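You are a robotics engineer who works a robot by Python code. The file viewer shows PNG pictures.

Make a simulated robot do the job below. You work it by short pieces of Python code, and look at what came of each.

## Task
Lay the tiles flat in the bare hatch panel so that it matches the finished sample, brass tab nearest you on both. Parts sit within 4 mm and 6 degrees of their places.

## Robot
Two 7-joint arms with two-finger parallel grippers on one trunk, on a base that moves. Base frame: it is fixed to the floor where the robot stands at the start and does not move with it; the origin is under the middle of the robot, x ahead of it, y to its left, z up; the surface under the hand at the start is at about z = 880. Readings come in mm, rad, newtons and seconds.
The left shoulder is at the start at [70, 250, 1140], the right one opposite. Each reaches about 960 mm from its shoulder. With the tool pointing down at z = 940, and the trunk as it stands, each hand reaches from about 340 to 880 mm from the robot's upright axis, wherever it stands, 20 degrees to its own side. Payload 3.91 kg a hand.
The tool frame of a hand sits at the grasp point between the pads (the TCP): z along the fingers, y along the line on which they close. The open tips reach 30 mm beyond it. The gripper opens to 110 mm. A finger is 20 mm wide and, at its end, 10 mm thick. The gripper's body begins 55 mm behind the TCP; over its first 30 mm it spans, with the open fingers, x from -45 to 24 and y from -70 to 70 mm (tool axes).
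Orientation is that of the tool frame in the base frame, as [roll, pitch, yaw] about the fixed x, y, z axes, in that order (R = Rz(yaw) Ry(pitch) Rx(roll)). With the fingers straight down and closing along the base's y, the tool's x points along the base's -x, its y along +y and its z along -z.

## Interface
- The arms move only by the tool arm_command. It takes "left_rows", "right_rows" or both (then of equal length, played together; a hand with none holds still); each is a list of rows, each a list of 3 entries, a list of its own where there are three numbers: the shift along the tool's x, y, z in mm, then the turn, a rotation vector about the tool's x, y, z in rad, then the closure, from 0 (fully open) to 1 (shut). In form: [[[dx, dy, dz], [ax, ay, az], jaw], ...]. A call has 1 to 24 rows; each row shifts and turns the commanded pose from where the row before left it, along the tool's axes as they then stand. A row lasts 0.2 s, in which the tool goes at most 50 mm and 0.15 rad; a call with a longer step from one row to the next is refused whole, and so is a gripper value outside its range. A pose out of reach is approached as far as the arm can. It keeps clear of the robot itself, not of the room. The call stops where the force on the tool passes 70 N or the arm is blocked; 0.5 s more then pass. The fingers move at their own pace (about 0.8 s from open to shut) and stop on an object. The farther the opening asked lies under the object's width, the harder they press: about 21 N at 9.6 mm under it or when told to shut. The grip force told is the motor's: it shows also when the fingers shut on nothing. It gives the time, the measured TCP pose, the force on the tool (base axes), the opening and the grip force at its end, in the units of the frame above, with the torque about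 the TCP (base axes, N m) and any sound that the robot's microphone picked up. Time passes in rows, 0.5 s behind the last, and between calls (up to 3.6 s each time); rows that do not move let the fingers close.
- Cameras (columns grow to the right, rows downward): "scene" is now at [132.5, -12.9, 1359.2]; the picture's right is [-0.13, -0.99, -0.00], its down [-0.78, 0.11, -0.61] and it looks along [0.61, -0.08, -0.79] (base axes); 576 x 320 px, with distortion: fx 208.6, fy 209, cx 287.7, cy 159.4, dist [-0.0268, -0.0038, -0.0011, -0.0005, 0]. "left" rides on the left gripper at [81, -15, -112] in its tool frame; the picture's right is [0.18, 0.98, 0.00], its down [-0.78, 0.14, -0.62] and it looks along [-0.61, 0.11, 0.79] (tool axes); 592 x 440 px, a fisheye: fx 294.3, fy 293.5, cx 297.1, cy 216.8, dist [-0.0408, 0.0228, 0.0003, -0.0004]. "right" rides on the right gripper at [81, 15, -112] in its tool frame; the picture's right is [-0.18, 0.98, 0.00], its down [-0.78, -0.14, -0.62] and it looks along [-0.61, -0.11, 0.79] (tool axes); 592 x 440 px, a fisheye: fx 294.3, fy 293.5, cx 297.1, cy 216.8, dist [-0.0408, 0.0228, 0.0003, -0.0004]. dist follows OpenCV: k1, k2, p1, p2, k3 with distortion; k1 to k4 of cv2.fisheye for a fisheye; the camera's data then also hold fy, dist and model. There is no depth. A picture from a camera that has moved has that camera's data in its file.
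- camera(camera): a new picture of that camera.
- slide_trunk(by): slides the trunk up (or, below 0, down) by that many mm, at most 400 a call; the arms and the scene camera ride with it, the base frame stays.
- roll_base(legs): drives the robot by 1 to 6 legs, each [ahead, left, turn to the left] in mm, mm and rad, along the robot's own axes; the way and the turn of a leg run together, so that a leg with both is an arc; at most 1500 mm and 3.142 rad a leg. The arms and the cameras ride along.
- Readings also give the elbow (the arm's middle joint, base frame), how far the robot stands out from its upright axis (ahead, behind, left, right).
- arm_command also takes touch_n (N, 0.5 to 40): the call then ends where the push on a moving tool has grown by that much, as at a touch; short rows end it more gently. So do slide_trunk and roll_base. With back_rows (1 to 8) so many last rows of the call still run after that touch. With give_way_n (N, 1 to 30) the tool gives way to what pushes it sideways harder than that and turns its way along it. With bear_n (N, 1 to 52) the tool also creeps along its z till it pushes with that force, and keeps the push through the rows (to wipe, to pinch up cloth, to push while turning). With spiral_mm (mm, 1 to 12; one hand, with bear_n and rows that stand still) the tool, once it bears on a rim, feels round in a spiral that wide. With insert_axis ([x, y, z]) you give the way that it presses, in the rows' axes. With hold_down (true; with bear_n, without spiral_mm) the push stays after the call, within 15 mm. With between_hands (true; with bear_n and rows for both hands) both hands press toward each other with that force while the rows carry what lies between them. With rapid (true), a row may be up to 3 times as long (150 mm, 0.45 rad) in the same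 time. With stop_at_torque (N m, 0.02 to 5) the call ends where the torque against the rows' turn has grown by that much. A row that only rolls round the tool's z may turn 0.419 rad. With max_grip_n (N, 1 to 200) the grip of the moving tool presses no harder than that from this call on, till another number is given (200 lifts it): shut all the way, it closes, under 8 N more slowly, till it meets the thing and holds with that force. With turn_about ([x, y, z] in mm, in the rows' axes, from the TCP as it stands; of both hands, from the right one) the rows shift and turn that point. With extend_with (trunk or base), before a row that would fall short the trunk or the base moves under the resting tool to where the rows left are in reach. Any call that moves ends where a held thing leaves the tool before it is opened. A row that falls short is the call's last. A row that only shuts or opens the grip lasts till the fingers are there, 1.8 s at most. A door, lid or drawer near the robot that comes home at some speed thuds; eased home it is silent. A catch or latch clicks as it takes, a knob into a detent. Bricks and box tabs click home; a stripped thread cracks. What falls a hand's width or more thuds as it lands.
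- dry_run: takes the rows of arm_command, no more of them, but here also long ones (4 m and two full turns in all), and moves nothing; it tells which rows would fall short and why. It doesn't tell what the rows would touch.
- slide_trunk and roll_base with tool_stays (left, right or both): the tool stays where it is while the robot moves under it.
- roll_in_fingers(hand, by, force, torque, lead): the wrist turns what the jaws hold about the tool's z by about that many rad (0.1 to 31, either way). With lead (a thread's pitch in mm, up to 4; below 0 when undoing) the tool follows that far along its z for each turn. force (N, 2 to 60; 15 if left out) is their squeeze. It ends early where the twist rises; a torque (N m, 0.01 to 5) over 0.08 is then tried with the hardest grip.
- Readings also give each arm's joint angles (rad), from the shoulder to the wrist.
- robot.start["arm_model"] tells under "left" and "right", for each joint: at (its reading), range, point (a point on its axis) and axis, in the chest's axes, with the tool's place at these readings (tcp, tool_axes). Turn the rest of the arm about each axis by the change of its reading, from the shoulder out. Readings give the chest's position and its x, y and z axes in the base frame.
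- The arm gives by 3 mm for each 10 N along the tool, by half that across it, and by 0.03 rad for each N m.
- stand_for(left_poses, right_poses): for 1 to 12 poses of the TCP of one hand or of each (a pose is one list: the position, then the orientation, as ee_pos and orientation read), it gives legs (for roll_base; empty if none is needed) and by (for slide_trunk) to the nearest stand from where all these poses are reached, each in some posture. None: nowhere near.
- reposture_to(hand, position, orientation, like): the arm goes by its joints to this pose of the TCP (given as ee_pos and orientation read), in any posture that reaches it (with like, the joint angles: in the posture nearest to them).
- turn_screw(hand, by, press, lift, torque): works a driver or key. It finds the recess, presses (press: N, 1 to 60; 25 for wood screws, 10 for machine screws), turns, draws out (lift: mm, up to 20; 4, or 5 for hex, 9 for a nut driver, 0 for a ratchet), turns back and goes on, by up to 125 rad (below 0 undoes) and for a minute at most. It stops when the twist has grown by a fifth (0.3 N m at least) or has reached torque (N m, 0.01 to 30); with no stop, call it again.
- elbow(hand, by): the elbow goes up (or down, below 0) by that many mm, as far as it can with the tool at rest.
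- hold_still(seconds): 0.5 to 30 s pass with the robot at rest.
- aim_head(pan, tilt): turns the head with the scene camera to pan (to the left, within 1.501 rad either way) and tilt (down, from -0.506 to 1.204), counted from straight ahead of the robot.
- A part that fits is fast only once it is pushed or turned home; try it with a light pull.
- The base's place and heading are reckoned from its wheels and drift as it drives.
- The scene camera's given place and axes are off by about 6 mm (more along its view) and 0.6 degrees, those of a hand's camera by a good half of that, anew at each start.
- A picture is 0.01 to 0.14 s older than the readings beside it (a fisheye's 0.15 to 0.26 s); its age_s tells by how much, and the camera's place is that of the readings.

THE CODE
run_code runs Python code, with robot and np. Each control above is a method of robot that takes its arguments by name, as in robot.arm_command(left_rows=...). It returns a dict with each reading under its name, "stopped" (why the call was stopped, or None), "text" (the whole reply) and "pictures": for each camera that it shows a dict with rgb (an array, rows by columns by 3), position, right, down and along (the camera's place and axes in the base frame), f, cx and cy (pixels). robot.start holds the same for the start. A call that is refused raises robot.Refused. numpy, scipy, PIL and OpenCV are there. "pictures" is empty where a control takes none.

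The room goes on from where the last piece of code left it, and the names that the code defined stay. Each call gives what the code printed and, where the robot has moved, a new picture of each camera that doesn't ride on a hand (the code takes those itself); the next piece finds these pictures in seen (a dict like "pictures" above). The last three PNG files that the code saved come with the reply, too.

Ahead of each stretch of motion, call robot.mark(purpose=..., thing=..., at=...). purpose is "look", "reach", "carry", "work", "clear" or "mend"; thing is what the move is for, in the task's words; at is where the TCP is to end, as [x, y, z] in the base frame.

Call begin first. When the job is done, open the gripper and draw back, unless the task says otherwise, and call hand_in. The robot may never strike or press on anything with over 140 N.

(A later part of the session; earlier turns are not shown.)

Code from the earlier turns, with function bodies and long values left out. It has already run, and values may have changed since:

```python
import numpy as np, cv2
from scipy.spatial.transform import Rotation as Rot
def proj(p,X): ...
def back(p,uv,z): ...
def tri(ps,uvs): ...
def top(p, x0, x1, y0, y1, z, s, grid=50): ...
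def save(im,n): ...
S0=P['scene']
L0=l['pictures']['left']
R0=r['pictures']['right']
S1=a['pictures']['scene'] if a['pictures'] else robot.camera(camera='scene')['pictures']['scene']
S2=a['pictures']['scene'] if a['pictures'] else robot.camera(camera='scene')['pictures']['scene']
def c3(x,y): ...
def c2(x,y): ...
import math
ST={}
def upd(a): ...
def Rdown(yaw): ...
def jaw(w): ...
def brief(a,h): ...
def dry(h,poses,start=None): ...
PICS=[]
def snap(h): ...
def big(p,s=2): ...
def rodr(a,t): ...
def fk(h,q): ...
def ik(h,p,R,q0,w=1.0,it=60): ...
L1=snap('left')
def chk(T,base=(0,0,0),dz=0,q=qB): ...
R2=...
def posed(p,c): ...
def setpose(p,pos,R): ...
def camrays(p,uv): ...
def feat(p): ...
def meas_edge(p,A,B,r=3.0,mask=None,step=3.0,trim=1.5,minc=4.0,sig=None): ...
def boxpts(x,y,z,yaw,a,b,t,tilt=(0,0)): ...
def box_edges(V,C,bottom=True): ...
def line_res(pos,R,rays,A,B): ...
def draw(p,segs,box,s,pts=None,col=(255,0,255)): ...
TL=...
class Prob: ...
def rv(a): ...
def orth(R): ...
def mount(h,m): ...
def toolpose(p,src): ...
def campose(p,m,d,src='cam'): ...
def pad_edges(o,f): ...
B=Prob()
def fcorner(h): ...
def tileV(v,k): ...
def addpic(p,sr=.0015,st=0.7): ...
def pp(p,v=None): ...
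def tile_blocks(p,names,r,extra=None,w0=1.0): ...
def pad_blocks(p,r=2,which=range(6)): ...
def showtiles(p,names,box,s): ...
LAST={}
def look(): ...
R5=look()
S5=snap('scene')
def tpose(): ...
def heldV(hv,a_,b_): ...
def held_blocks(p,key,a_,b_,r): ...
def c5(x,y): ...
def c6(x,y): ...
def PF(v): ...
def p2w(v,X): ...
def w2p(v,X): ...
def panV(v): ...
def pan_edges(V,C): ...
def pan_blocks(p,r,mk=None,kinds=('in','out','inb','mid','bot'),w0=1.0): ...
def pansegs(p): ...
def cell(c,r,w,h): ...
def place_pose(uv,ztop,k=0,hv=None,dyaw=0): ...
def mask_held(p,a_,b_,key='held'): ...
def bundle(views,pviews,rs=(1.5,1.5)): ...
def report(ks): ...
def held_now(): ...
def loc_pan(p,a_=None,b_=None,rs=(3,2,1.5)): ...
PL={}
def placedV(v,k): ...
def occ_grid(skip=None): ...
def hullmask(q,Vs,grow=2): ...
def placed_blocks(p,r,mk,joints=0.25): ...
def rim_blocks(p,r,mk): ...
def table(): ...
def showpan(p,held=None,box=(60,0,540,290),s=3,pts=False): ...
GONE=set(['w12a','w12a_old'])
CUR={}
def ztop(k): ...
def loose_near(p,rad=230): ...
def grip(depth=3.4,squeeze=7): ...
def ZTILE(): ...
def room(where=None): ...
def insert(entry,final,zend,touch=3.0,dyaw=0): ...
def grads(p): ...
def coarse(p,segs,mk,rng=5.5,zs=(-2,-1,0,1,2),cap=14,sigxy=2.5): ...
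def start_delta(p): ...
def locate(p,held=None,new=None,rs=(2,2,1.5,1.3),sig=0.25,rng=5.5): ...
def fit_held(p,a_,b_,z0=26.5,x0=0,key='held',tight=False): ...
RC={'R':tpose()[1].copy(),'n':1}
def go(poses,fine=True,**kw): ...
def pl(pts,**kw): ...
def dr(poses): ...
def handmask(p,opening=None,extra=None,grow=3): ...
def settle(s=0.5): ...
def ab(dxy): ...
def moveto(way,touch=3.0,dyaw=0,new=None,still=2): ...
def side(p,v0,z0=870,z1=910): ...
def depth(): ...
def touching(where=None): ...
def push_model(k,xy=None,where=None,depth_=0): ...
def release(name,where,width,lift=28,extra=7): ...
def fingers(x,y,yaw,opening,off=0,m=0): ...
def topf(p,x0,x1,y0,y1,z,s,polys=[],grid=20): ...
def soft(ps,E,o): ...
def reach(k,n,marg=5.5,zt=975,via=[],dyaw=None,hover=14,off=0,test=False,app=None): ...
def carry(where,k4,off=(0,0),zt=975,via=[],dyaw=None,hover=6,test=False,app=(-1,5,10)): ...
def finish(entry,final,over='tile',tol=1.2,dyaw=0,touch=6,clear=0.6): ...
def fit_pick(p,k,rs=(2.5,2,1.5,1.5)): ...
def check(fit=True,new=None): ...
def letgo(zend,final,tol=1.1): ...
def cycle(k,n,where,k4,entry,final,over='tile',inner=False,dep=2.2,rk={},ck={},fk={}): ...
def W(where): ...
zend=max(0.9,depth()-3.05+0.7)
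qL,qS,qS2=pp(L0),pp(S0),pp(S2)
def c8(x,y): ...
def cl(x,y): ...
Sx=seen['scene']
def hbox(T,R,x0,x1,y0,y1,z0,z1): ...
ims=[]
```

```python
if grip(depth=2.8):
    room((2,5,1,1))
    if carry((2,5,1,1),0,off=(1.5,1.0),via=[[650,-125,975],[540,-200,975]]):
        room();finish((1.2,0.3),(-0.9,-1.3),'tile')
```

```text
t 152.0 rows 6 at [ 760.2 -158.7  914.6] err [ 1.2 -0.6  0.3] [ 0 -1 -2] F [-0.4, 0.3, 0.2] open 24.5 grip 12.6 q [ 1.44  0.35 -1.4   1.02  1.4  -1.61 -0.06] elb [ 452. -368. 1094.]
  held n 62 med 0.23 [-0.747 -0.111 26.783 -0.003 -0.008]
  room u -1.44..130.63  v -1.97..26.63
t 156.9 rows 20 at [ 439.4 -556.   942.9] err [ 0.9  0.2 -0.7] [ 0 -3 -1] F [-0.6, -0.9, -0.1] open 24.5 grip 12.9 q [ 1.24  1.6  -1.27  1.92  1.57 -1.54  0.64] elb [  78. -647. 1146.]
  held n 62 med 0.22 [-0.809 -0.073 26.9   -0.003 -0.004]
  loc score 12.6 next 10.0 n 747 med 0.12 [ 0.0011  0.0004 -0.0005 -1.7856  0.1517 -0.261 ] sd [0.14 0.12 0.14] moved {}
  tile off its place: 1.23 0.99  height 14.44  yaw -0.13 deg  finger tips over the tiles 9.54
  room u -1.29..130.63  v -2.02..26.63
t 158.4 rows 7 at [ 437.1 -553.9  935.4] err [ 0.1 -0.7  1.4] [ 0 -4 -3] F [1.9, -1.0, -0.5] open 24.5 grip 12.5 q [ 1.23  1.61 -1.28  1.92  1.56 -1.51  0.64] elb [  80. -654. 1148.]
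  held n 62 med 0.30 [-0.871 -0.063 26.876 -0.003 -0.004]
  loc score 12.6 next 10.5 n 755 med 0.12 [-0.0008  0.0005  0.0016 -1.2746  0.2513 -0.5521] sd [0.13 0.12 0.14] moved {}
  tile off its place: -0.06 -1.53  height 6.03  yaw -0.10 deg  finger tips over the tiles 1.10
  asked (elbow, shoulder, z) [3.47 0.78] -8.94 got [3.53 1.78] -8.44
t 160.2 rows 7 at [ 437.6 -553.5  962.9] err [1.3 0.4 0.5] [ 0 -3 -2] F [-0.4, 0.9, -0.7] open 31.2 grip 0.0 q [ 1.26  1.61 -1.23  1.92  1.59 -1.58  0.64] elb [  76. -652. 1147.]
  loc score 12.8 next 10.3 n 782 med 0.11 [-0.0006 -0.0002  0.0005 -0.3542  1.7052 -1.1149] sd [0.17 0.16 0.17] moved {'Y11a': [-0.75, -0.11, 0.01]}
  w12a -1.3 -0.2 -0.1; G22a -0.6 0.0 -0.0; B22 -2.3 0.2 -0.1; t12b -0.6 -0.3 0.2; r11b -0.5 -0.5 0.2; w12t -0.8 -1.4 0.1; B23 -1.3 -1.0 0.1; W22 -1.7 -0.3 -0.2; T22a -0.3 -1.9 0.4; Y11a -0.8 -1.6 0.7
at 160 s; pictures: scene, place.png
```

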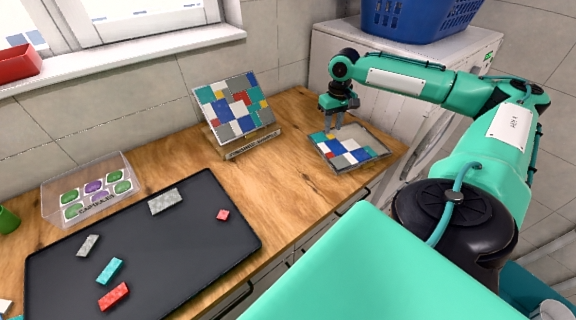

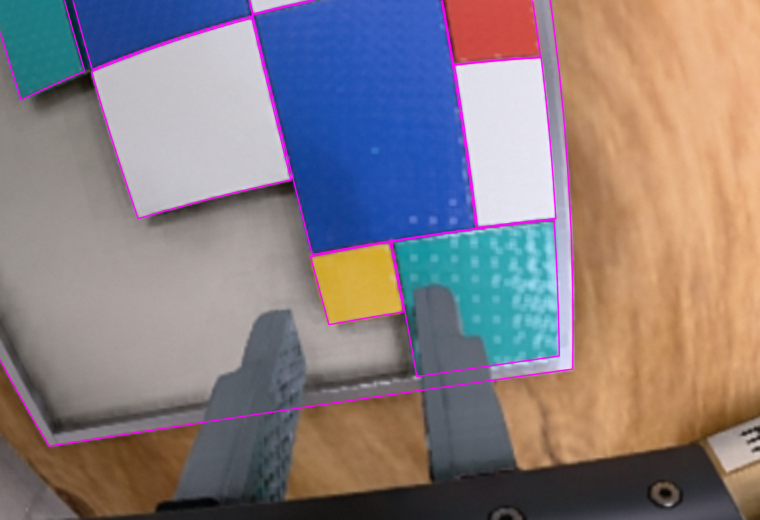

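```python
cycle('g12',0,(3,4,1,2),0,(0.8,0.8),(-1.4,-1.0),inner=True,dep=2.3)
```

```text
t 165.3 rows 22 at [571.4 164.  934.1] err [-0.   0.2 -0.7] [ 0 -2  0] F [-0.6, -0.2, 0.6] open 36.1 grip 0.1 q [ 1.45 -0.09 -1.44  1.26  1.41 -1.66  2.13] elb [ 465. -196. 1094.]
  pick score 28.5 19.8 n 264 med 0.08 [-0.0003  0.0013 -0.0005  1.3326  0.8836  0.4357] sd z 0.41 tile moved [ 0.227  0.196  0.055 -0.001] own pts 80 med 0.09
t 166.8 rows 6 at [569.9 162.2 919.3] err [-1.8 -1.8  0.7] [-1  0  1] F [1.2, 0.7, 0.8] open 24.5 grip 13.6 q [ 1.43 -0.09 -1.46  1.26  1.4  -1.65  2.12] elb [ 462. -195. 1085.]
  held n 73 med 0.16 [ 1.166 -0.032 27.418 -0.003 -0.003]
  room u -1.64..104.63  v -1.17..26.63
t 172.1 rows 23 at [ 418.7 -575.6  944.9] err [-1.8  1.8  0.7] [-2 -1 -4] F [-0.1, -0.2, -0.3] open 24.5 grip 13.0 q [ 1.22  1.67 -1.25  1.92  1.59 -1.52  0.58] elb [  54. -653. 1151.]
  held n 71 med 0.20 [ 1.184 -0.209 27.446 -0.002  0.001]
  loc score 12.4 next 9.9 n 885 med 0.11 [ 0.0001 -0.     -0.0009 -0.1297 -1.566  -0.4969] sd [0.15 0.13 0.11] moved {}
  tile off its place: 1.76 -0.23  height 15.74  yaw -0.28 deg  finger tips over the tiles 11.39
  room u -1.65..104.63  v -1.21..26.63
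t 173.7 rows 7 at [ 420.3 -573.5  933.5] err [ 1.5  0.5 -0.4] [-2 -3  0] F [1.8, -3.3, 3.4] open 24.5 grip 13.4 q [ 1.2   1.66 -1.26  1.92  1.58 -1.5   0.58] elb [  57. -649. 1153.]
  held n 78 med 0.21 [ 1.173 -0.232 27.334 -0.002  0.001]
  loc score 12.1 next 10.2 n 887 med 0.11 [ 0.0004  0.0005  0.     -0.5742 -0.4045  0.8813] sd [0.14 0.12 0.1 ] moved {}
  tile off its place: -1.58 -0.21  height 5.33  yaw 0.16 deg  finger tips over the tiles 0.86
  asked (elbow, shoulder, z) [ 2.42 -1.15] -10.79 got [ 1.77 -2.01] -10.52
t 175.5 rows 7 at [ 418.7 -573.2  961.3] err [-0.9  0.7 -0.9] [-2 -1  0] F [-0.4, -0.3, -0.4] open 32.6 grip 0.1 q [ 1.22  1.66 -1.22  1.92  1.6  -1.57  0.58] elb [  55. -648. 1152.]
  loc score 12.3 next 10.6 n 914 med 0.10 [ 0.0012 -0.0004 -0.0003 -0.0114  0.8407 -1.0361] sd [0.17 0.16 0.13] moved {'g12': [-0.5, 0.19, 0.01]}
  w12a -1.3 -0.2 -0.1; G22a -0.6 0.0 -0.0; B22 -2.3 0.2 -0.1; t12b -0.6 -0.2 0.2; r11b -0.5 -0.5 0.2; w12t -0.7 -1.4 0.0; B23 -1.3 -1.3 0.5; W22 -1.7 -0.4 -0.1; T22a -0.3 -2.0 0.4; Y11a -0.9 -1.6 0.7; g12 -2.1 -0.0 0.6
at 176 s; pictures: scene, place.png
```

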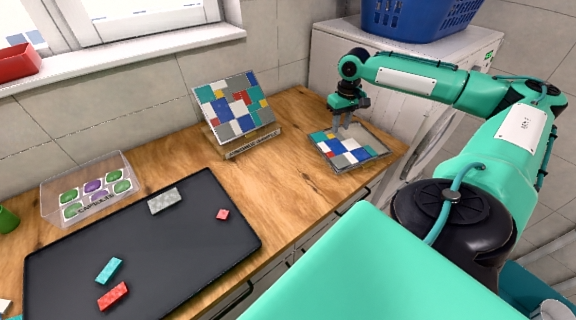

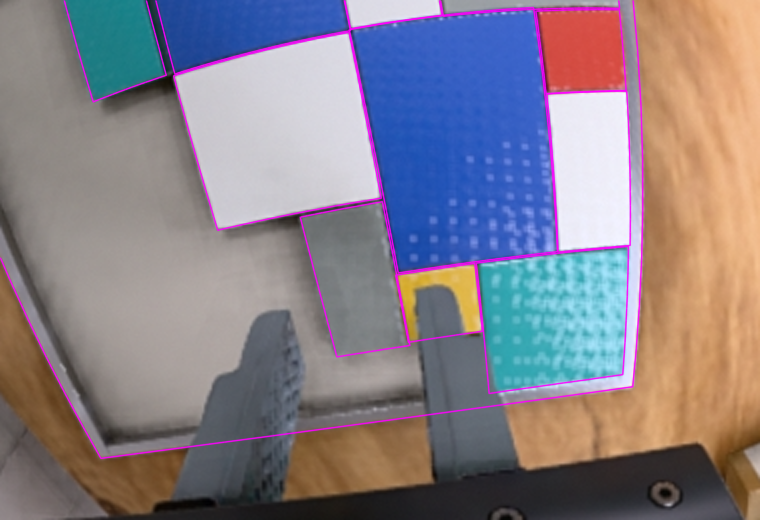

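```python
cycle('r11a',-1,(4,4,1,1),0,(0.0,0.8),(-1.5,-1.0),inner=True,dep=2.2,rk=dict(marg=5),fk=dict(clear=0.9,tol=1.0))
```

```text
t 179.4 rows 16 at [ 431.6 -117.3  934.5] err [ 1.9 -0.5 -0.5] [ 0  2 -1] F [0.0, 0.0, -0.5] open 34.5 grip 0.0 q [ 1.36  0.67 -1.38  2.21  1.47 -1.71  2.45] elb [ 389. -484. 1076.]
  pick score 27.8 21.6 n 189 med 0.06 [-0.0003  0.0008  0.0004  0.3847  1.127   0.0556] sd z 0.47 tile moved [-0.108 -0.095  0.011 -0.002] own pts 62 med 0.07
t 181.7 rows 6 at [ 428.5 -118.7  919.6] err [-1.1 -1.7  0.7] [-2  4  0] F [0.4, -0.7, 0.6] open 24.7 grip 12.0 q [ 1.33  0.68 -1.4   2.22  1.44 -1.7   2.45] elb [ 387. -484. 1065.]
  held n 63 med 0.11 [ 0.854 -0.161 27.376 -0.003 -0.005]
  room u -2.79..78.63  v -1.30..52.63
t 185.8 rows 17 at [ 400.9 -596.7  944.9] err [0.8 0.3 0.8] [-2  2 -5] F [0.5, 0.0, -0.5] open 24.7 grip 12.7 q [ 1.22  1.72 -1.27  1.92  1.6  -1.51  0.52] elb [  31. -649. 1162.]
  held n 60 med 0.17 [ 0.975 -0.187 27.563 -0.003 -0.001]
  loc score 12.4 next 10.0 n 987 med 0.11 [ 0.0003  0.0006 -0.0008 -2.326  -0.586  -0.5328] sd [0.14 0.14 0.1 ] moved {}
  tile off its place: 1.05 0.48  height 15.53  yaw -0.31 deg  finger tips over the tiles 11.29
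  room u -2.76..78.63  v -1.35..52.63
t 187.4 rows 7 at [ 399.2 -593.4  933.7] err [ 1.   1.1 -0.5] [-3  3 -2] F [-0.8, -2.0, -0.8] open 24.7 grip 11.9 q [ 1.2   1.72 -1.28  1.92  1.59 -1.48  0.52] elb [  31. -649. 1162.]
  held n 45 med 0.20 [ 0.875 -0.185 27.559 -0.003  0.002]
  loc score 12.4 next 10.2 n 955 med 0.11 [-0.      0.     -0.0001 -0.3962 -0.3303 -0.1654] sd [0.12 0.14 0.1 ] moved {}
  tile off its place: -2.61 -1.07  height 5.29  yaw 0.18 deg  finger tips over the tiles 1.05
  asked (elbow, shoulder, z) [3.07 0.27] -10.39 got [ 3.88 -0.27] -10.24
  trimming
t 188.4 rows 4 at [ 398.9 -593.6  933.8] err [ 0.8  0.8 -0.5] [-2  2  2] F [0.5, 0.0, 0.3] open 24.7 grip 12.9 q [ 1.2   1.73 -1.28  1.92  1.6  -1.48  0.52] elb [  30. -650. 1157.]
  held n 46 med 0.20 [ 0.866 -0.19  27.547 -0.003  0.002]
  loc score 12.5 next 10.3 n 953 med 0.11 [-0.0002  0.0002 -0.0002 -0.3889 -0.2261 -0.063 ] sd [0.12 0.14 0.1 ] moved {}
  tile off its place: -2.44 -1.34  height 5.48  yaw 0.21 deg  finger tips over the tiles 1.22
  asked (elbow, shoulder, z) [-0.7   0.65] -0.05 got [0.18 0.41] 0.18
t 190.2 rows 7 at [ 398.8 -593.3  962.5] err [ 0.6  0.1 -0.1] [-1  2  2] F [0.1, -0.9, -0.5] open 31.7 grip 0.0 q [ 1.23  1.73 -1.23  1.92  1.62 -1.56  0.52] elb [  32. -648. 1158.]
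  loc score 12.7 next 10.9 n 950 med 0.09 [-0.0011  0.     -0.0021 -0.4802 -1.1611  0.1502] sd [0.17 0.17 0.12] moved {}
  w12a -1.4 -0.2 -0.1; G22a -0.7 -0.0 0.0; B22 -2.3 0.3 -0.1; t12b -0.6 -0.2 0.2; r11b -0.5 -0.5 0.2; w12t -0.7 -1.4 0.0; B23 -1.3 -1.3 0.5; W22 -1.7 -0.5 0.0; T22a -0.4 -2.0 0.4; Y11a -1.0 -1.6 0.5; g12 -2.2 -0.1 0.7; r11a -2.3 -1.4 -0.4
at 190 s; pictures: scene, place.png
```

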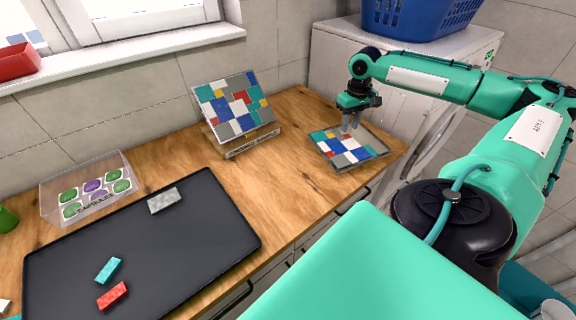

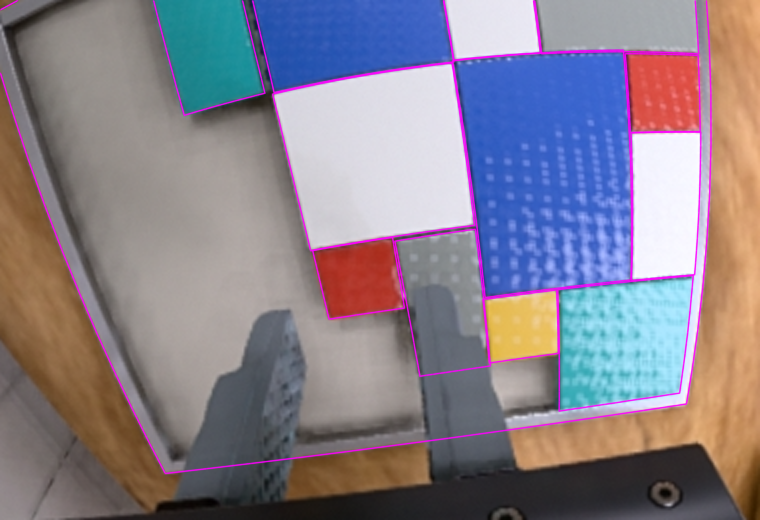

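```python
q1=pp(S1)
for z in(750,880,950): print(z,[np.round(back(q1,c3(*c),z)) for c in((0,650),(390,495),(352,340),(410,500))])
print('floor leg',np.round(back(pp(L1),c2(790,5),0)),np.round(back(pp(L1),c2(893,3),0)))
print('sink corner',tri([q1,pp(L1)],[c3(742,372),c2(900,398)]))
# washer side from emboss corners
qa,qb,qc=pp(R0),pp(S2),pp(R2)
print('washer',tri([qb,qa],[c3(1218,282),c2(85,320)]),tri([qb,qa],[c3(1142,254),c2(138,430)]))
print('counter right edge',back(qa,c2(180,143),878),back(qb,c3(900,254),878))
b=(-8,168,0.41)
def pose(x,y,z,yaw): return [float(x),float(y),float(z),math.pi,0,float(math.pi+yaw)]
print(robot.stand_for(right_poses=[pose(443,595,915,0.3),pose(*W((7,5,1,2)),930,-0.32),pose(*W((6,0,2,2)),930,-0.32),pose(415,144,918,0.06),pose(372,326,915,1.55)])['text'])
```

```text
750 [array([-437., 1022.,  750.]), array([  8., 994., 750.]), array([  48., 1536.,  750.]), array([ 28., 964., 750.])]
880 [array([-322.,  822.,  880.]), array([ 29., 800., 880.]), array([  61., 1228.,  880.]), array([ 45., 776., 880.])]
950 [array([-261.,  715.,  950.]), array([ 41., 696., 950.]), array([  68., 1063.,  950.]), array([ 54., 675., 950.])]
floor leg [ 86. 834.   0.] [ -12. 1059.    0.]
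sink corner (array([515.89613542, 813.35586177, 833.22795365]), [array([ 1.9, -0.8]), array([ 2.6, -4. ])])
washer (array([ 318.16867333, -756.17120269, 1037.84904796]), [array([-0.6,  0.1]), array([-1.1, -0.4])]) (array([ 420.61180163, -785.40854029, 1022.93596518]), [array([-0.3, -0. ]), array([-0.5, -0.4])])
counter right edge [ 233.36916185 -740.07615273  878.        ] [ 819.90440511 -782.53604658  878.        ]
legs: [[0.0, 150.0, 0.0], [0.0, 0.0, 0.524]]
by: 0.0
at 190 s; pictures: scene
```

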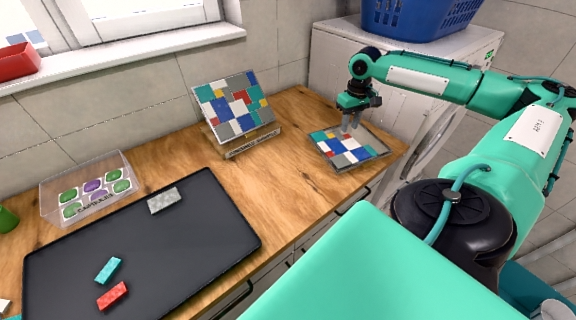

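```python
def emu(b,pts,yaw):
    Rb=rv([0,0,b[2]]);P_=[Rb.T@(np.array(p,float)-[b[0],b[1],0]) for p in pts]
    ps=pl(P_,Rend=Rb.T@Rdown(yaw),j0=0.7,j1=0.7,rad=25,vmax=48)
    return dr(ps)
for b in((-8,168,0.41),(-8,175,0.37)):
    print(b)
    print(' B12 pick',emu(b,[[450,-100,975],[443,595,975],[443,595,914]],0.31))
    print(' G22 place',emu(b,[[400,-450,975],[291,-629,975],[291,-629,928]],-1.89))
    print(' G22 place',emu(b,[[400,-450,975],[291,-629,975],[291,-629,928]],-0.32))
    print(' B12 place',emu(b,[[450,-450,975],[410,-682,975],[410,-682,928]],-1.89))
    print(' R12 pick',emu(b,[[480,-100,975],[416,144,975],[416,144,918]],0.06))
    print(' Y11 pick',emu(b,[[480,-100,975],[480,150,975],[372,326,975],[372,326,914]],1.55))
```

```text
(-8, 168, 0.41)
 B12 pick every row is in reach
 G22 place every row is in reach
 G22 place every row is in reach
 B12 place every row is in reach
 R12 pick every row is in reach
 Y11 pick every row is in reach
(-8, 175, 0.37)
 B12 pick every row is in reach
 G22 place every row is in reach
 G22 place every row is in reach
 B12 place every row is in reach
 R12 pick every row is in reach
 Y11 pick every row is in reach
at 190 s; pictures: scene
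```

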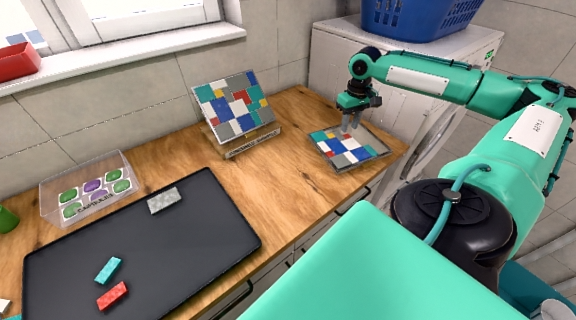

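```python
robot.mark(purpose="reach",thing="tiles at the far left of the counter",at=[421,430,916])
a=upd(robot.roll_base(legs=[[25,169,0.39]],tool_stays='right'));brief(a,'right');print(a['robot x, y, heading'],a['left_ee_pos'],a['chest position'])
a,p=settle(0.5)
old={k:B.v['p_'+k].copy() for k in PL}
locate(p,rng=12,sig=0.02);table()
save(showpan(p,box=(40,0,520,280),s=2.5),'place.png')
```

```text
t 194.4 stop None pos [396.2, -599.0, 962.2] ori [-3.141, 0.0, 2.814] F [-0.5, -0.3, -0.4] open 31.7 grip 0.1 q [1.332, 2.232, -1.52, 1.421, 1.737, -1.454, -0.105] elb [69.0, -425.5, 1193.8]
[-7.4, 167.7, 0.387] [166.2, 752.4, 1151.7] [-4.9, 166.1, 1136.9]
  loc score 12.5 next 10.3 n 951 med 0.11 [-0.0004  0.0015 -0.0001  0.3202  2.5107 -0.8396] sd [0.15 0.14 0.12] moved {}
  w12a -1.4 -0.2 -0.1; G22a -0.7 -0.0 0.0; B22 -2.3 0.3 -0.1; t12b -0.6 -0.2 0.2; r11b -0.5 -0.5 0.2; w12t -0.7 -1.4 0.0; B23 -1.3 -1.3 0.5; W22 -1.7 -0.5 0.0; T22a -0.4 -2.0 0.4; Y11a -1.0 -1.6 0.5; g12 -2.2 -0.1 0.7; r11a -2.3 -1.4 -0.4
at 195 s; pictures: scene, place.png
```

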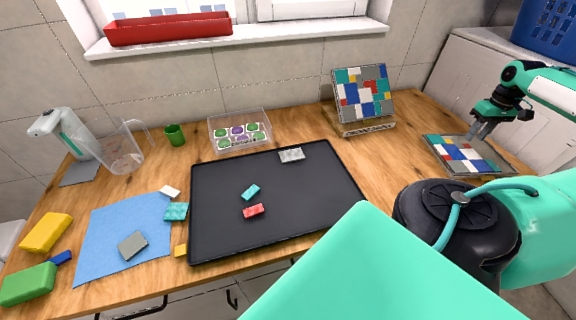

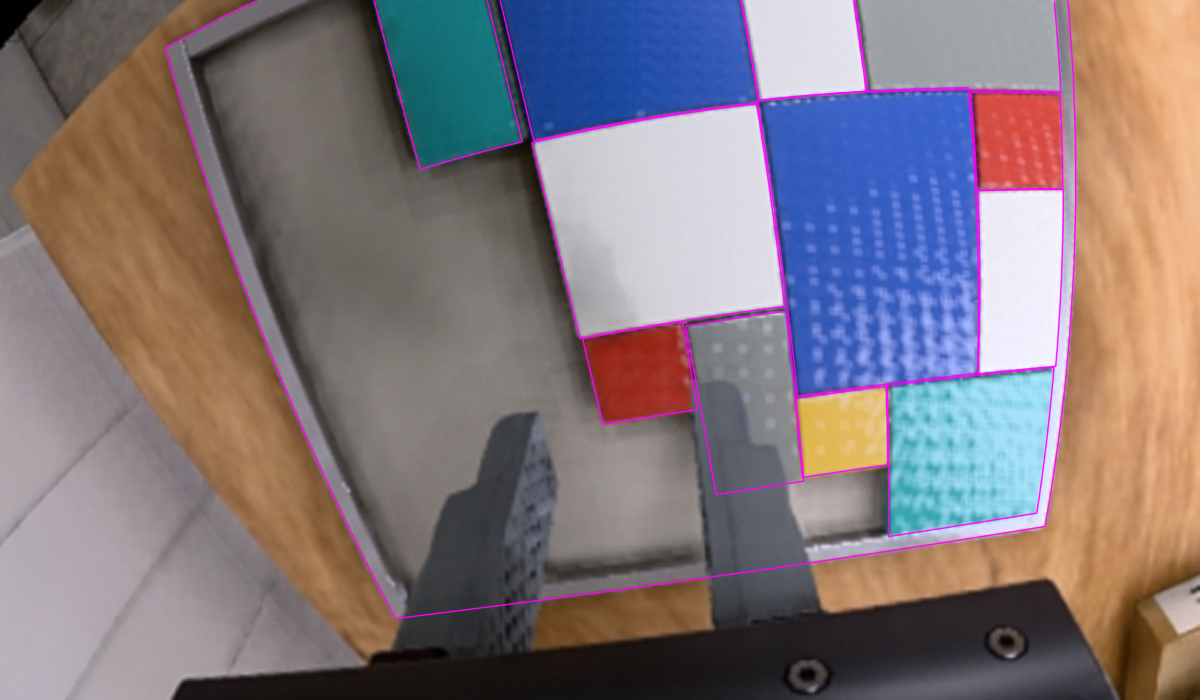

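```python
S6=snap('scene');B.add('d%d'%S6['id'],np.zeros(6),[.003,.003,.008,4,4,1.5])
rest=[k for k in TL if k not in GONE];print(rest)
for r_ in(3,2.5,2,1.5):
    bl=tile_blocks(S6,[k for k in rest if k!='B12'],r_)[0]+pan_blocks(S6,min(r_,1.5),kinds=('out',))[0]
    o=B.solve(bl,it=3,fs=r_/5,free=['d%d'%S6['id']])
print(o,np.round(B.v['d%d'%S6['id']],4))
B.add('B12',[442,597,0,-1.25],[10,10,.3,.2])
for r_ in(4,3,2,1.5):
    o=B.solve(tile_blocks(S6,['B12'],r_)[0]+tile_blocks(L1,['B12'],r_)[0],it=3,fs=r_/5,free=['B12'])
print(o,B.v['B12'])
save(showtiles(S6,rest,(0,170,300,320),5),'a.png')
q6,qL1=pp(S6),pp(L1)
save(np.vstack([np.hstack([top(q_,330,600,500,720,z,2.4,20) for q_ in(qL1,q6)]) for z in(887,)]),'b.png')
```

```text
['G32', 't12a', 'R12', 'w12b', 'T22b', 'G22b', 'Y11b', 'B12']
(149, 0.10934604583112038) [-0.0008  0.0005  0.0026 -0.0947  1.5431  0.1612]
(54, 0.11394627540887498) [440.72177364 595.39128588  -0.01577018  -1.22991461]
at 195 s; pictures: a.png, b.png
```

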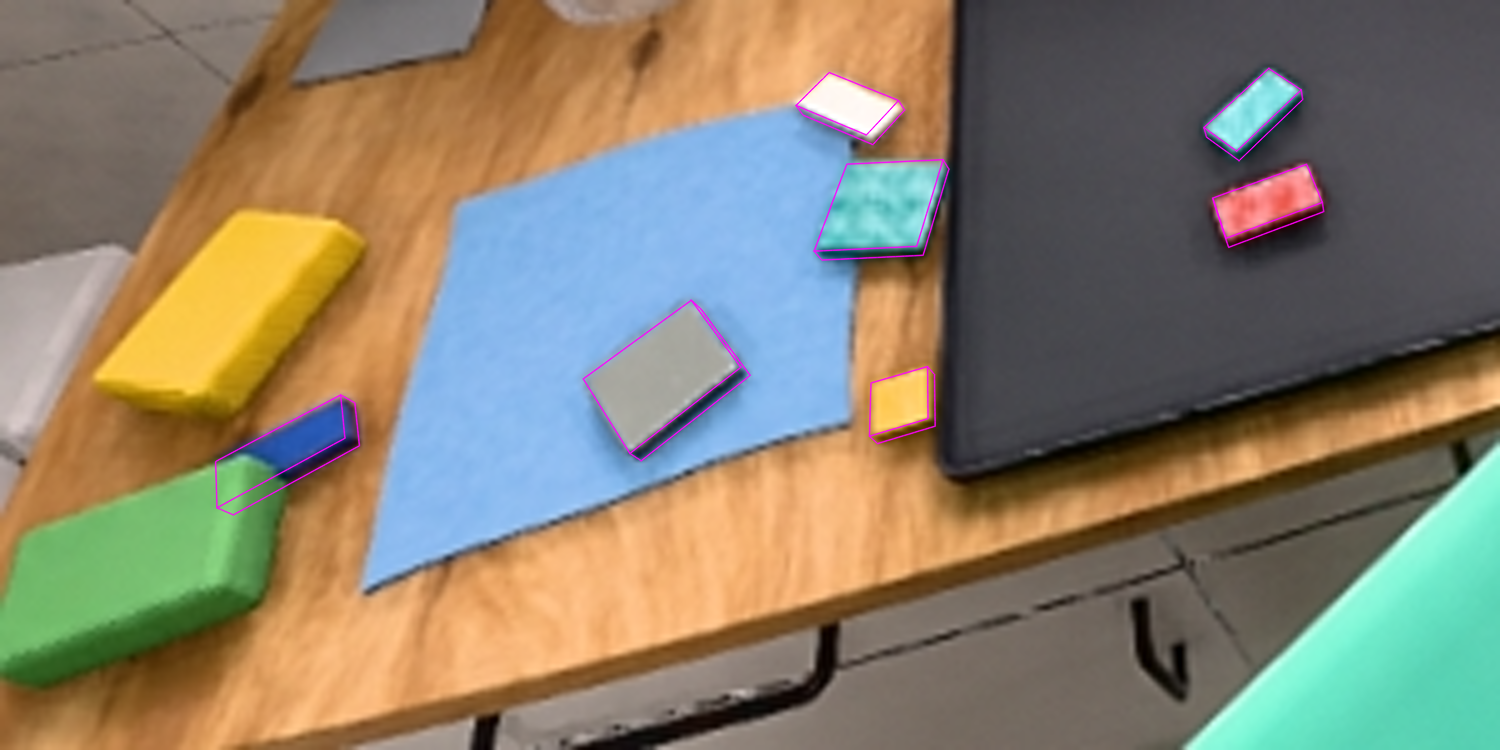

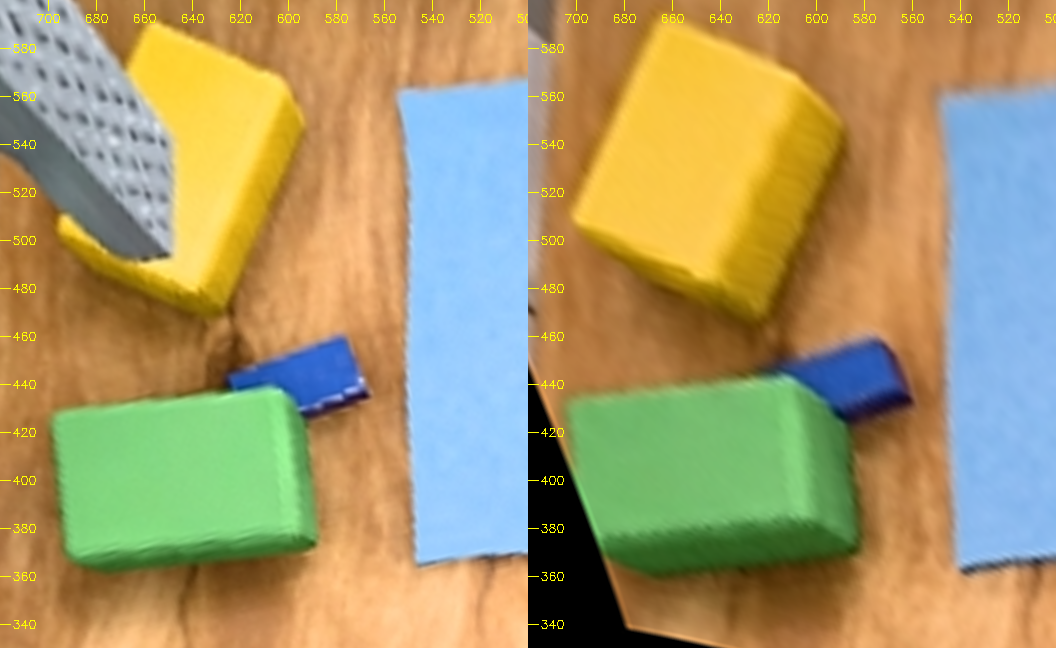

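```python
RC.update(R=tpose()[1].copy(),n=2)
DR=np.array([0,0,0.001,0.5,1.7,0])
def start_delta(p):
    d='d%d'%p['id']
    if d not in B.v:
        T,R=toolpose(p,'cam');m=np.r_[Rot.from_matrix(p['Rt']@R.T).as_rotvec(),p['tcp']-T]/2+DR
        B.add(d,m,[.002]*3+[1.5,1.5,1.2])
    return d
VIA=[[505,-70,985]]
CUR['inner']=False
ok=reach('G22b',0,via=VIA,zt=985,hover=16);print(ok,B.v['G22b'])
p=LAST['p'];save(topf(p,340,600,480,720,887,2.6),'a.png')
```

```text
t 202.0 rows 28 at [422.5 429.7 934.4] err [-0.1  0.2 -0.7] [3 1 0] F [0.6, 0.3, -0.2] open 61.5 grip 0.0 q [ 1.44  0.15 -1.46  1.71  1.46 -1.68  1.4 ] elb [ 534.   70. 1088.]
  pick score 18.4 12.8 n 285 med 0.17 [-0.0008  0.0013  0.0027 -0.3792  1.385  -1.2313] sd z 0.35 tile moved [-0.241  0.324  1.759  0.002] own pts 132 med 0.16
True [422.38721437 429.83703691   3.71789422   0.53455619]
at 202 s; pictures: scene, pick.png, a.png
```

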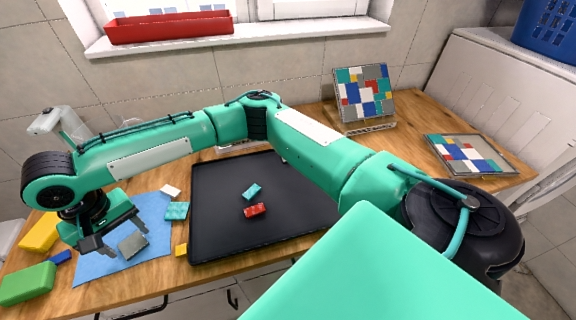

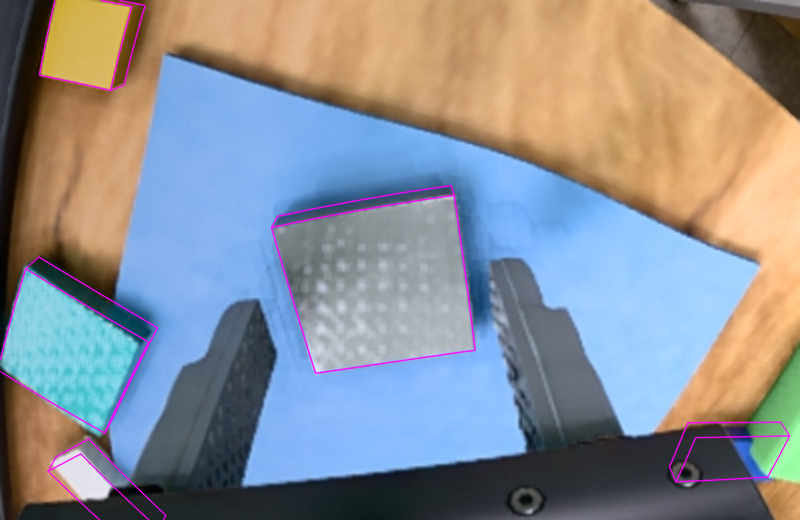

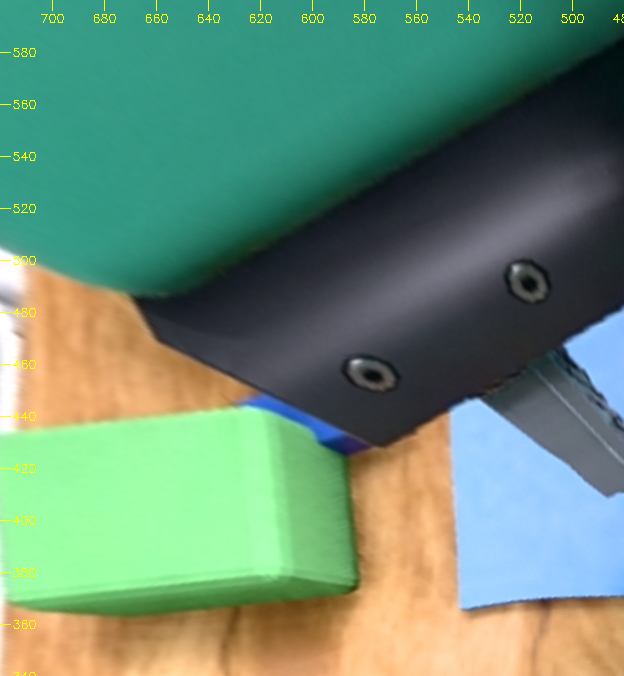

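```python
if grip(depth=2.9):
    lo,hi=room((6,0,2,2))
    print(carry((6,0,2,2),-1,off=(-0.3,2.5),via=VIA,zt=985,hover=5,dyaw=-2.4));room()
```

```text
t 203.9 rows 6 at [422.3 429.3 917.6] err [-0.1 -0.6 -0.3] [-2 -1  1] F [1.5, 0.4, -0.1] open 51.0 grip 12.9 q [ 1.43  0.15 -1.49  1.71  1.44 -1.65  1.4 ] elb [ 535.   73. 1083.]
  held n 145 med 0.13 [-0.392 -0.403 25.856 -0.003  0.003]
  room u -1.50..0.63  v -0.63..130.63
t 211.8 rows 31 at [ 295.3 -629.   942. ] err [1.4 0.6 0.4] [-1  4  2] F [-0.6, -0.8, -0.2] open 51.0 grip 12.7 q [ 1.49  2.4  -1.61  1.43  1.64 -1.49  1.3 ] elb [   1. -409. 1162.]
  held n 145 med 0.18 [-0.125 -0.311 25.683 -0.002 -0.001]
  loc score 12.5 next 10.4 n 486 med 0.12 [-0.0012  0.0004  0.0006  1.2862  1.7682  1.2192] sd [0.15 0.15 0.21] moved {}
  tile off its place: -1.77 4.00  height 15.92  yaw 0.02 deg  finger tips over the tiles 9.80
True
  room u -1.42..0.63  v -0.63..130.63
at 212 s; pictures: scene, place.png
```

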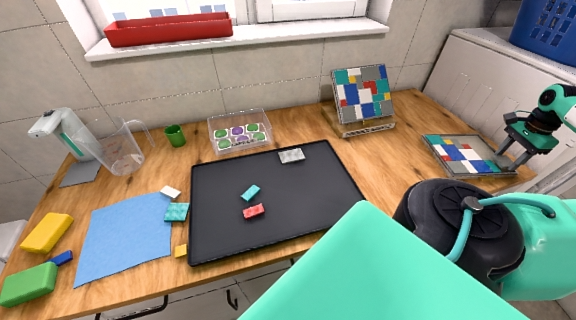

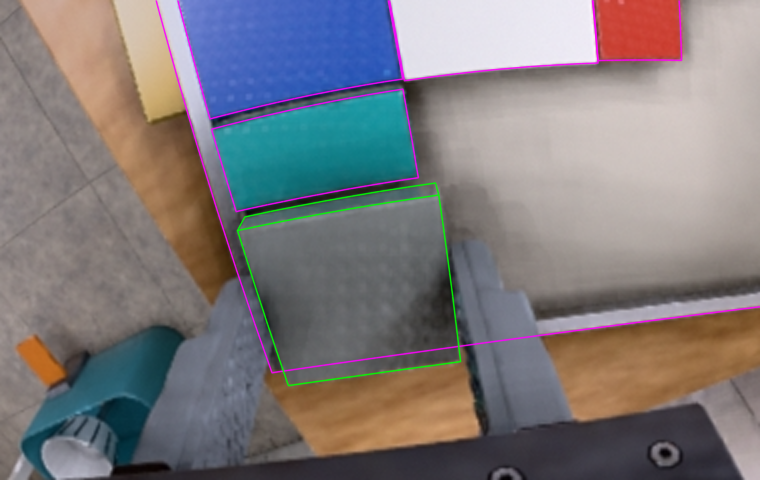

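```python
zend=max(0.9,depth()-3.05+0.8);print(zend)
moveto([((0.4,2.8),11.6),((0.8,2.3),8.0),((-1.3,1.9),7.2),((-1.3,1.7),5.0),((-1.0,0.8),4.1),((-0.8,0.2),zend)],touch=4,new=['t12b'])
letgo(zend,np.array([-0.8,0.2]),tol=1.4)
```

```text
3.86713372046178
t 213.6 rows 8 at [ 291.9 -627.7  931.5] err [0.2 0.9 0.4] [-2  1  2] F [0.0, -0.5, -1.6] open 51.0 grip 12.9 q [ 1.5   2.4  -1.63  1.44  1.64 -1.47  1.3 ] elb [  -1. -411. 1158.]
  held n 142 med 0.17 [-0.227 -0.302 25.739 -0.002  0.002]
  loc score 11.8 next 10.6 n 519 med 0.13 [-0.0001  0.0007  0.001   0.6128  1.4275 -0.2334] sd [0.13 0.15 0.18] moved {'t12b': [-1.54, 0.08, -0.0]}
  tile off its place: -2.10 1.02  height 3.88  yaw 0.06 deg  finger tips over the tiles -2.18
  asked (elbow, shoulder, z) [1.84 5.24] -12.05 got [3.09 4.7 ] -11.98
t 215.6 rows 7 at [ 290.  -628.5  958.1] err [-3.  -1.1 -1.1] [-2 -3  1] F [0.2, 0.7, -0.2] open 57.5 grip 0.0 q [ 1.46  2.41 -1.57  1.44  1.66 -1.51  1.3 ] elb [  -7. -409. 1170.]
  loc score 11.9 next 10.2 n 591 med 0.13 [-0.0013 -0.0003  0.0022  2.0451  2.9512  0.2389] sd [0.17 0.17 0.21] moved {'G22b': [-0.46, 0.0, -0.0]}
  w12a -1.4 -0.2 -0.1; G22a -0.7 -0.0 0.0; B22 -2.3 0.2 -0.1; t12b -2.1 -0.1 -0.1; r11b -0.5 -0.5 0.2; w12t -0.7 -1.4 0.0; B23 -1.3 -1.3 0.5; W22 -1.7 -0.5 -0.1; T22a -0.4 -2.0 0.4; Y11a -1.0 -1.6 0.5; g12 -2.1 -0.1 0.7; r11a -2.3 -1.4 -0.4; G22b -2.6 1.0 -0.2
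at 216 s; pictures: scene, place.png
```

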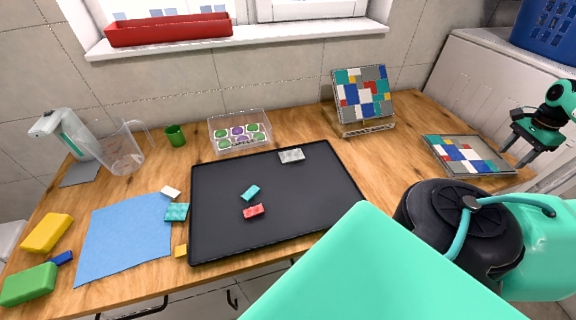

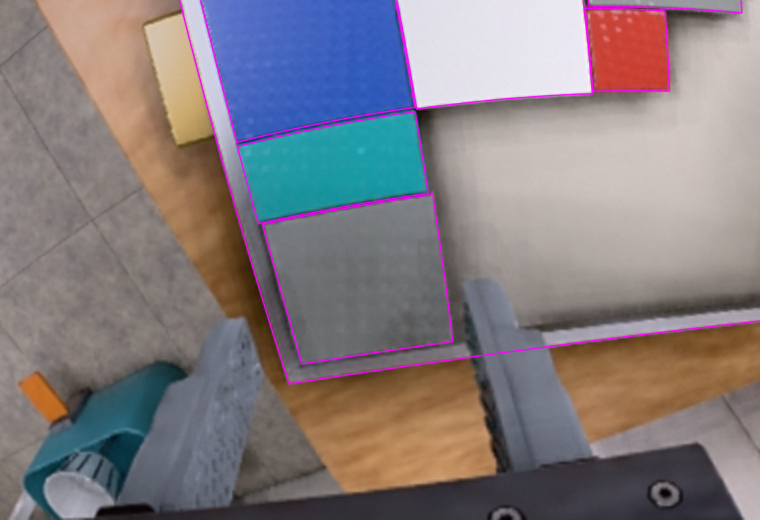

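```python
DR[3:]=[1.0,2.0,0]
def finish(entry,final,over='tile',tol=1.0,dyaw=0,touch=6,clear=0.8,bias=(0.6,-0.3)):
    zend={'tile':depth()+clear,'rim':max(0.9,depth()-B.v['ztile'][0]+clear),'free':0.9}[over]
    entry=np.array(entry,float);final=np.array(final,float);z0=held_now()[0][2]-ZTILE();f=final+bias
    zs=max(zend+0.3,3.6)
    way=[(entry,min(z0,12.0)),(entry,8.5),(entry,max(5.5,zs)),((entry+f)/2,zs),(f,max(zend,zs-1.6))]
    if zend<zs-1.6: way.append((f,zend))
    moveto(way,dyaw=dyaw,still=2,touch=touch,new=touching())
    X,yw=held_now();e=X[:2]-cell(*CUR['where'])-final;h=X[2]-ZTILE()
    if h<7.5 and np.abs(e).max()<3.2 and (np.abs(e).max()>tol or h>min(zend+1.5,6.8)) and np.abs(ST['right_ft_force']).max()<3.5 and (h<5.6 or CUR.get('inner')):
        print('  trimming');z=min(h,zend+0.1);moveto([(final+e/2,(z+h)/2),(final-e*0.15,z)],dyaw=dyaw,touch=touch,new=touching())
    return letgo(zend,final,tol)
cycle('t12a',0,(5,2,2,1),-1,(0.5,2.2),(-1.2,-0.7),inner=True,dep=2.1,rk=dict(via=[[470,-300,985],[505,-70,985]],zt=985),ck=dict(via=[[505,-70,985]],zt=985))
```

```text
t 221.3 rows 24 at [475.4 135.6 936. ] err [-0.  -1.8  1.2] [ 0 -1  0] F [-0.4, 0.2, -0.7] open 35.8 grip 0.1 q [ 1.34  0.94 -1.33  2.26  1.5  -1.7   2.69] elb [ 496. -234. 1081.]
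  pick score 25.7 20.0 n 175 med 0.07 [ 0.0006  0.0003  0.0013 -0.3724  3.0072 -1.2117] sd z 0.51 tile moved [-0.118  0.121  0.018 -0.002] own pts 89 med 0.08
t 222.8 rows 6 at [475.4 137.7 918.8] err [0.1 0.2 0.1] [-2  1  3] F [0.8, -0.3, 0.0] open 24.7 grip 14.5 q [ 1.31  0.93 -1.35  2.26  1.46 -1.68  2.69] elb [ 497. -234. 1072.]
  held n 85 med 0.15 [ 0.332 -0.061 27.219 -0.002 -0.004]
  room u -2.64..26.63  v 0.10..104.63
t 228.3 rows 24 at [ 339.9 -618.8  943.7] err [ 1.2  0.1 -0.3] [ 0 -6  2] F [0.3, 0.5, -0.4] open 24.7 grip 14.5 q [ 1.44  2.33 -1.59  1.42  1.68 -1.47  1.37] elb [  27. -419. 1170.]
  held n 84 med 0.23 [ 0.528 -0.179 27.482 -0.002 -0.002]
  loc score 11.6 next 9.5 n 858 med 0.11 [ 0.001   0.0005  0.0006  0.5293  1.1601 -0.6989] sd [0.16 0.14 0.13] moved {}
  tile off its place: 0.80 4.15  height 14.38  yaw 0.04 deg  finger tips over the tiles 10.06
  room u -2.64..26.63  v 0.03..104.63
t 229.9 rows 7 at [ 335.8 -616.7  934.4] err [ 0.4 -0.2  0.3] [ 0 -6  3] F [0.4, 1.0, -0.2] open 24.7 grip 14.1 q [ 1.45  2.34 -1.61  1.44  1.67 -1.45  1.37] elb [  23. -415. 1166.]
  held n 84 med 0.28 [ 0.537 -0.222 27.171 -0.001 -0.002]
  loc score 11.3 next 9.0 n 879 med 0.11 [ 0.0006  0.0011 -0.0004  1.2488  2.1301 -0.0827] sd [0.14 0.14 0.12] moved {'G22b': [0.61, -0.64, 0.01]}
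  tile off its place: -1.50 -0.41  height 5.93  yaw 0.04 deg  finger tips over the tiles 1.30
  asked (elbow, shoulder, z) [6.53 8.22] -9.26 got [7.14 7.83] -8.76
t 231.7 rows 7 at [ 335.1 -616.7  963.6] err [-0.9 -0.9  0.9] [ 0 -6  4] F [-1.2, -0.4, 0.1] open 32.3 grip 0.1 q [ 1.42  2.34 -1.54  1.44  1.69 -1.5   1.36] elb [  21. -417. 1179.]
  loc score 11.9 next 9.7 n 861 med 0.11 [ 0.0015  0.0022 -0.0006  0.96    1.7497 -0.4269] sd [0.18 0.17 0.15] moved {}
  w12a -1.4 -0.2 -0.0; G22a -0.6 -0.0 0.0; B22 -2.3 0.1 -0.1; t12b -2.2 -0.4 -0.3; r11b -0.5 -0.5 0.2; w12t -0.7 -1.4 0.0; B23 -1.3 -1.3 0.5; W22 -1.6 -0.6 -0.4; T22a -0.4 -2.0 0.4; Y11a -1.0 -1.6 0.5; g12 -2.1 -0.1 0.7; r11a -2.3 -1.3 -0.4; G22b -1.9 0.2 0.3; t12a -1.7 -0.4 0.2
at 232 s; pictures: scene, place.png
```

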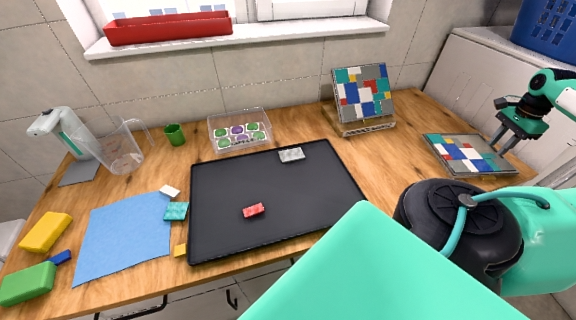

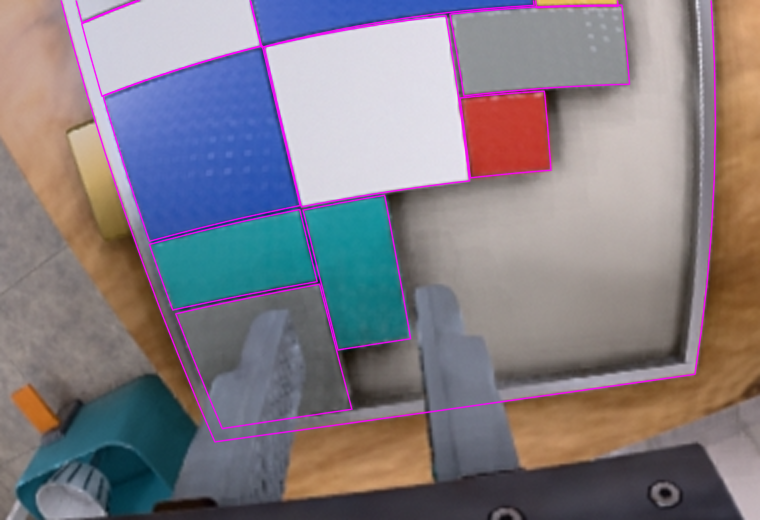

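```python
CUR['inner']=False
ok=reach('Y11b',1,via=[[470,-300,985],[505,-70,985],[470,200,985]],zt=985,off=2.5,marg=5,dyaw=3.4,hover=16);print(ok)
x,y,dz,yw=B.v['Y11b'];save(topf(LAST['p'],330,420,285,375,891,6,fingers(x,y,yw+math.pi/2,35,off=2.5,m=1)),'a.png')
```

```text
t 239.4 rows 30 at [376.  330.  931.2] err [ 1.7  2.  -1.9] [-5 -2 -5] F [-0.1, 0.1, -0.1] open 35.4 grip 0.2 q [ 1.41  0.33 -1.46  2.07  1.46 -1.7   0.57] elb [ 545.    1. 1079.]
  pick score 18.8 15.9 n 187 med 0.25 [-0.0012  0.0022  0.0006 -0.2603 -0.1568 -0.9341] sd z 0.58 tile moved [-0.256 -1.088 -0.048  0.007] own pts 62 med 0.17
True
at 239 s; pictures: scene, pick.png, a.png
```

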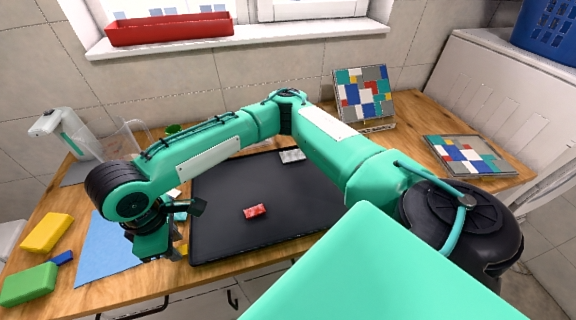

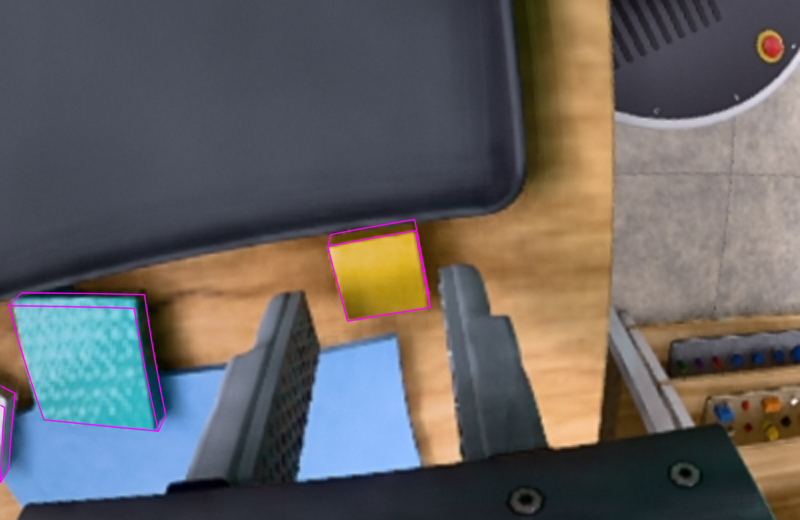

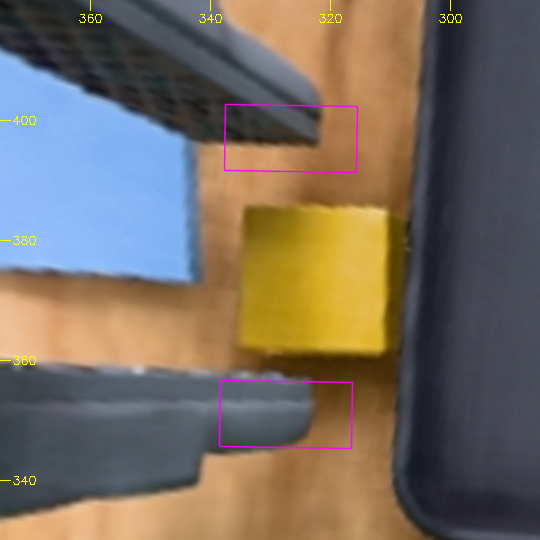

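```python
if grip(depth=2.3):
    lo,hi=room((7,2,1,1))
    print(carry((7,2,1,1),0,off=(-0.8,2.0),via=[[470,200,985],[505,-70,985]],zt=985,hover=5));room()
```

```text
t 240.9 rows 6 at [374.8 327.5 915.4] err [0.7 0.5 0.7] [-9 -1 -2] F [-0.1, 0.0, -1.3] open 24.3 grip 12.7 q [ 1.38  0.34 -1.48  2.08  1.43 -1.69  0.56] elb [ 544.   -4. 1068.]
  held n 55 med 0.24 [ 0.038 -0.224 27.726 -0.003  0.001]
  room u -2.66..0.63  v -0.63..104.63
t 248.7 rows 29 at [ 325.1 -654.3  944.4] err [-1.1 -0.8  0.9] [ 3  3 -3] F [0.7, 0.1, -0.3] open 24.4 grip 12.9 q [ 1.5   2.3  -1.58  1.29  1.64 -1.52 -0.3 ] elb [  38. -422. 1152.]
  held n 62 med 0.34 [ 0.065 -0.081 27.928 -0.003 -0.004]
  loc score 12.6 next 11.5 n 956 med 0.15 [-0.0005 -0.      0.0024 -0.6395  1.5367 -0.3212] sd [0.12 0.14 0.25] moved {'G22b': [-0.43, -0.3, -0.01]}
  tile off its place: 1.60 -0.50  height 14.71  yaw -0.13 deg  finger tips over the tiles 10.83
True
  room u -2.68..0.63  v -1.00..104.63
at 249 s; pictures: scene, place.png
```

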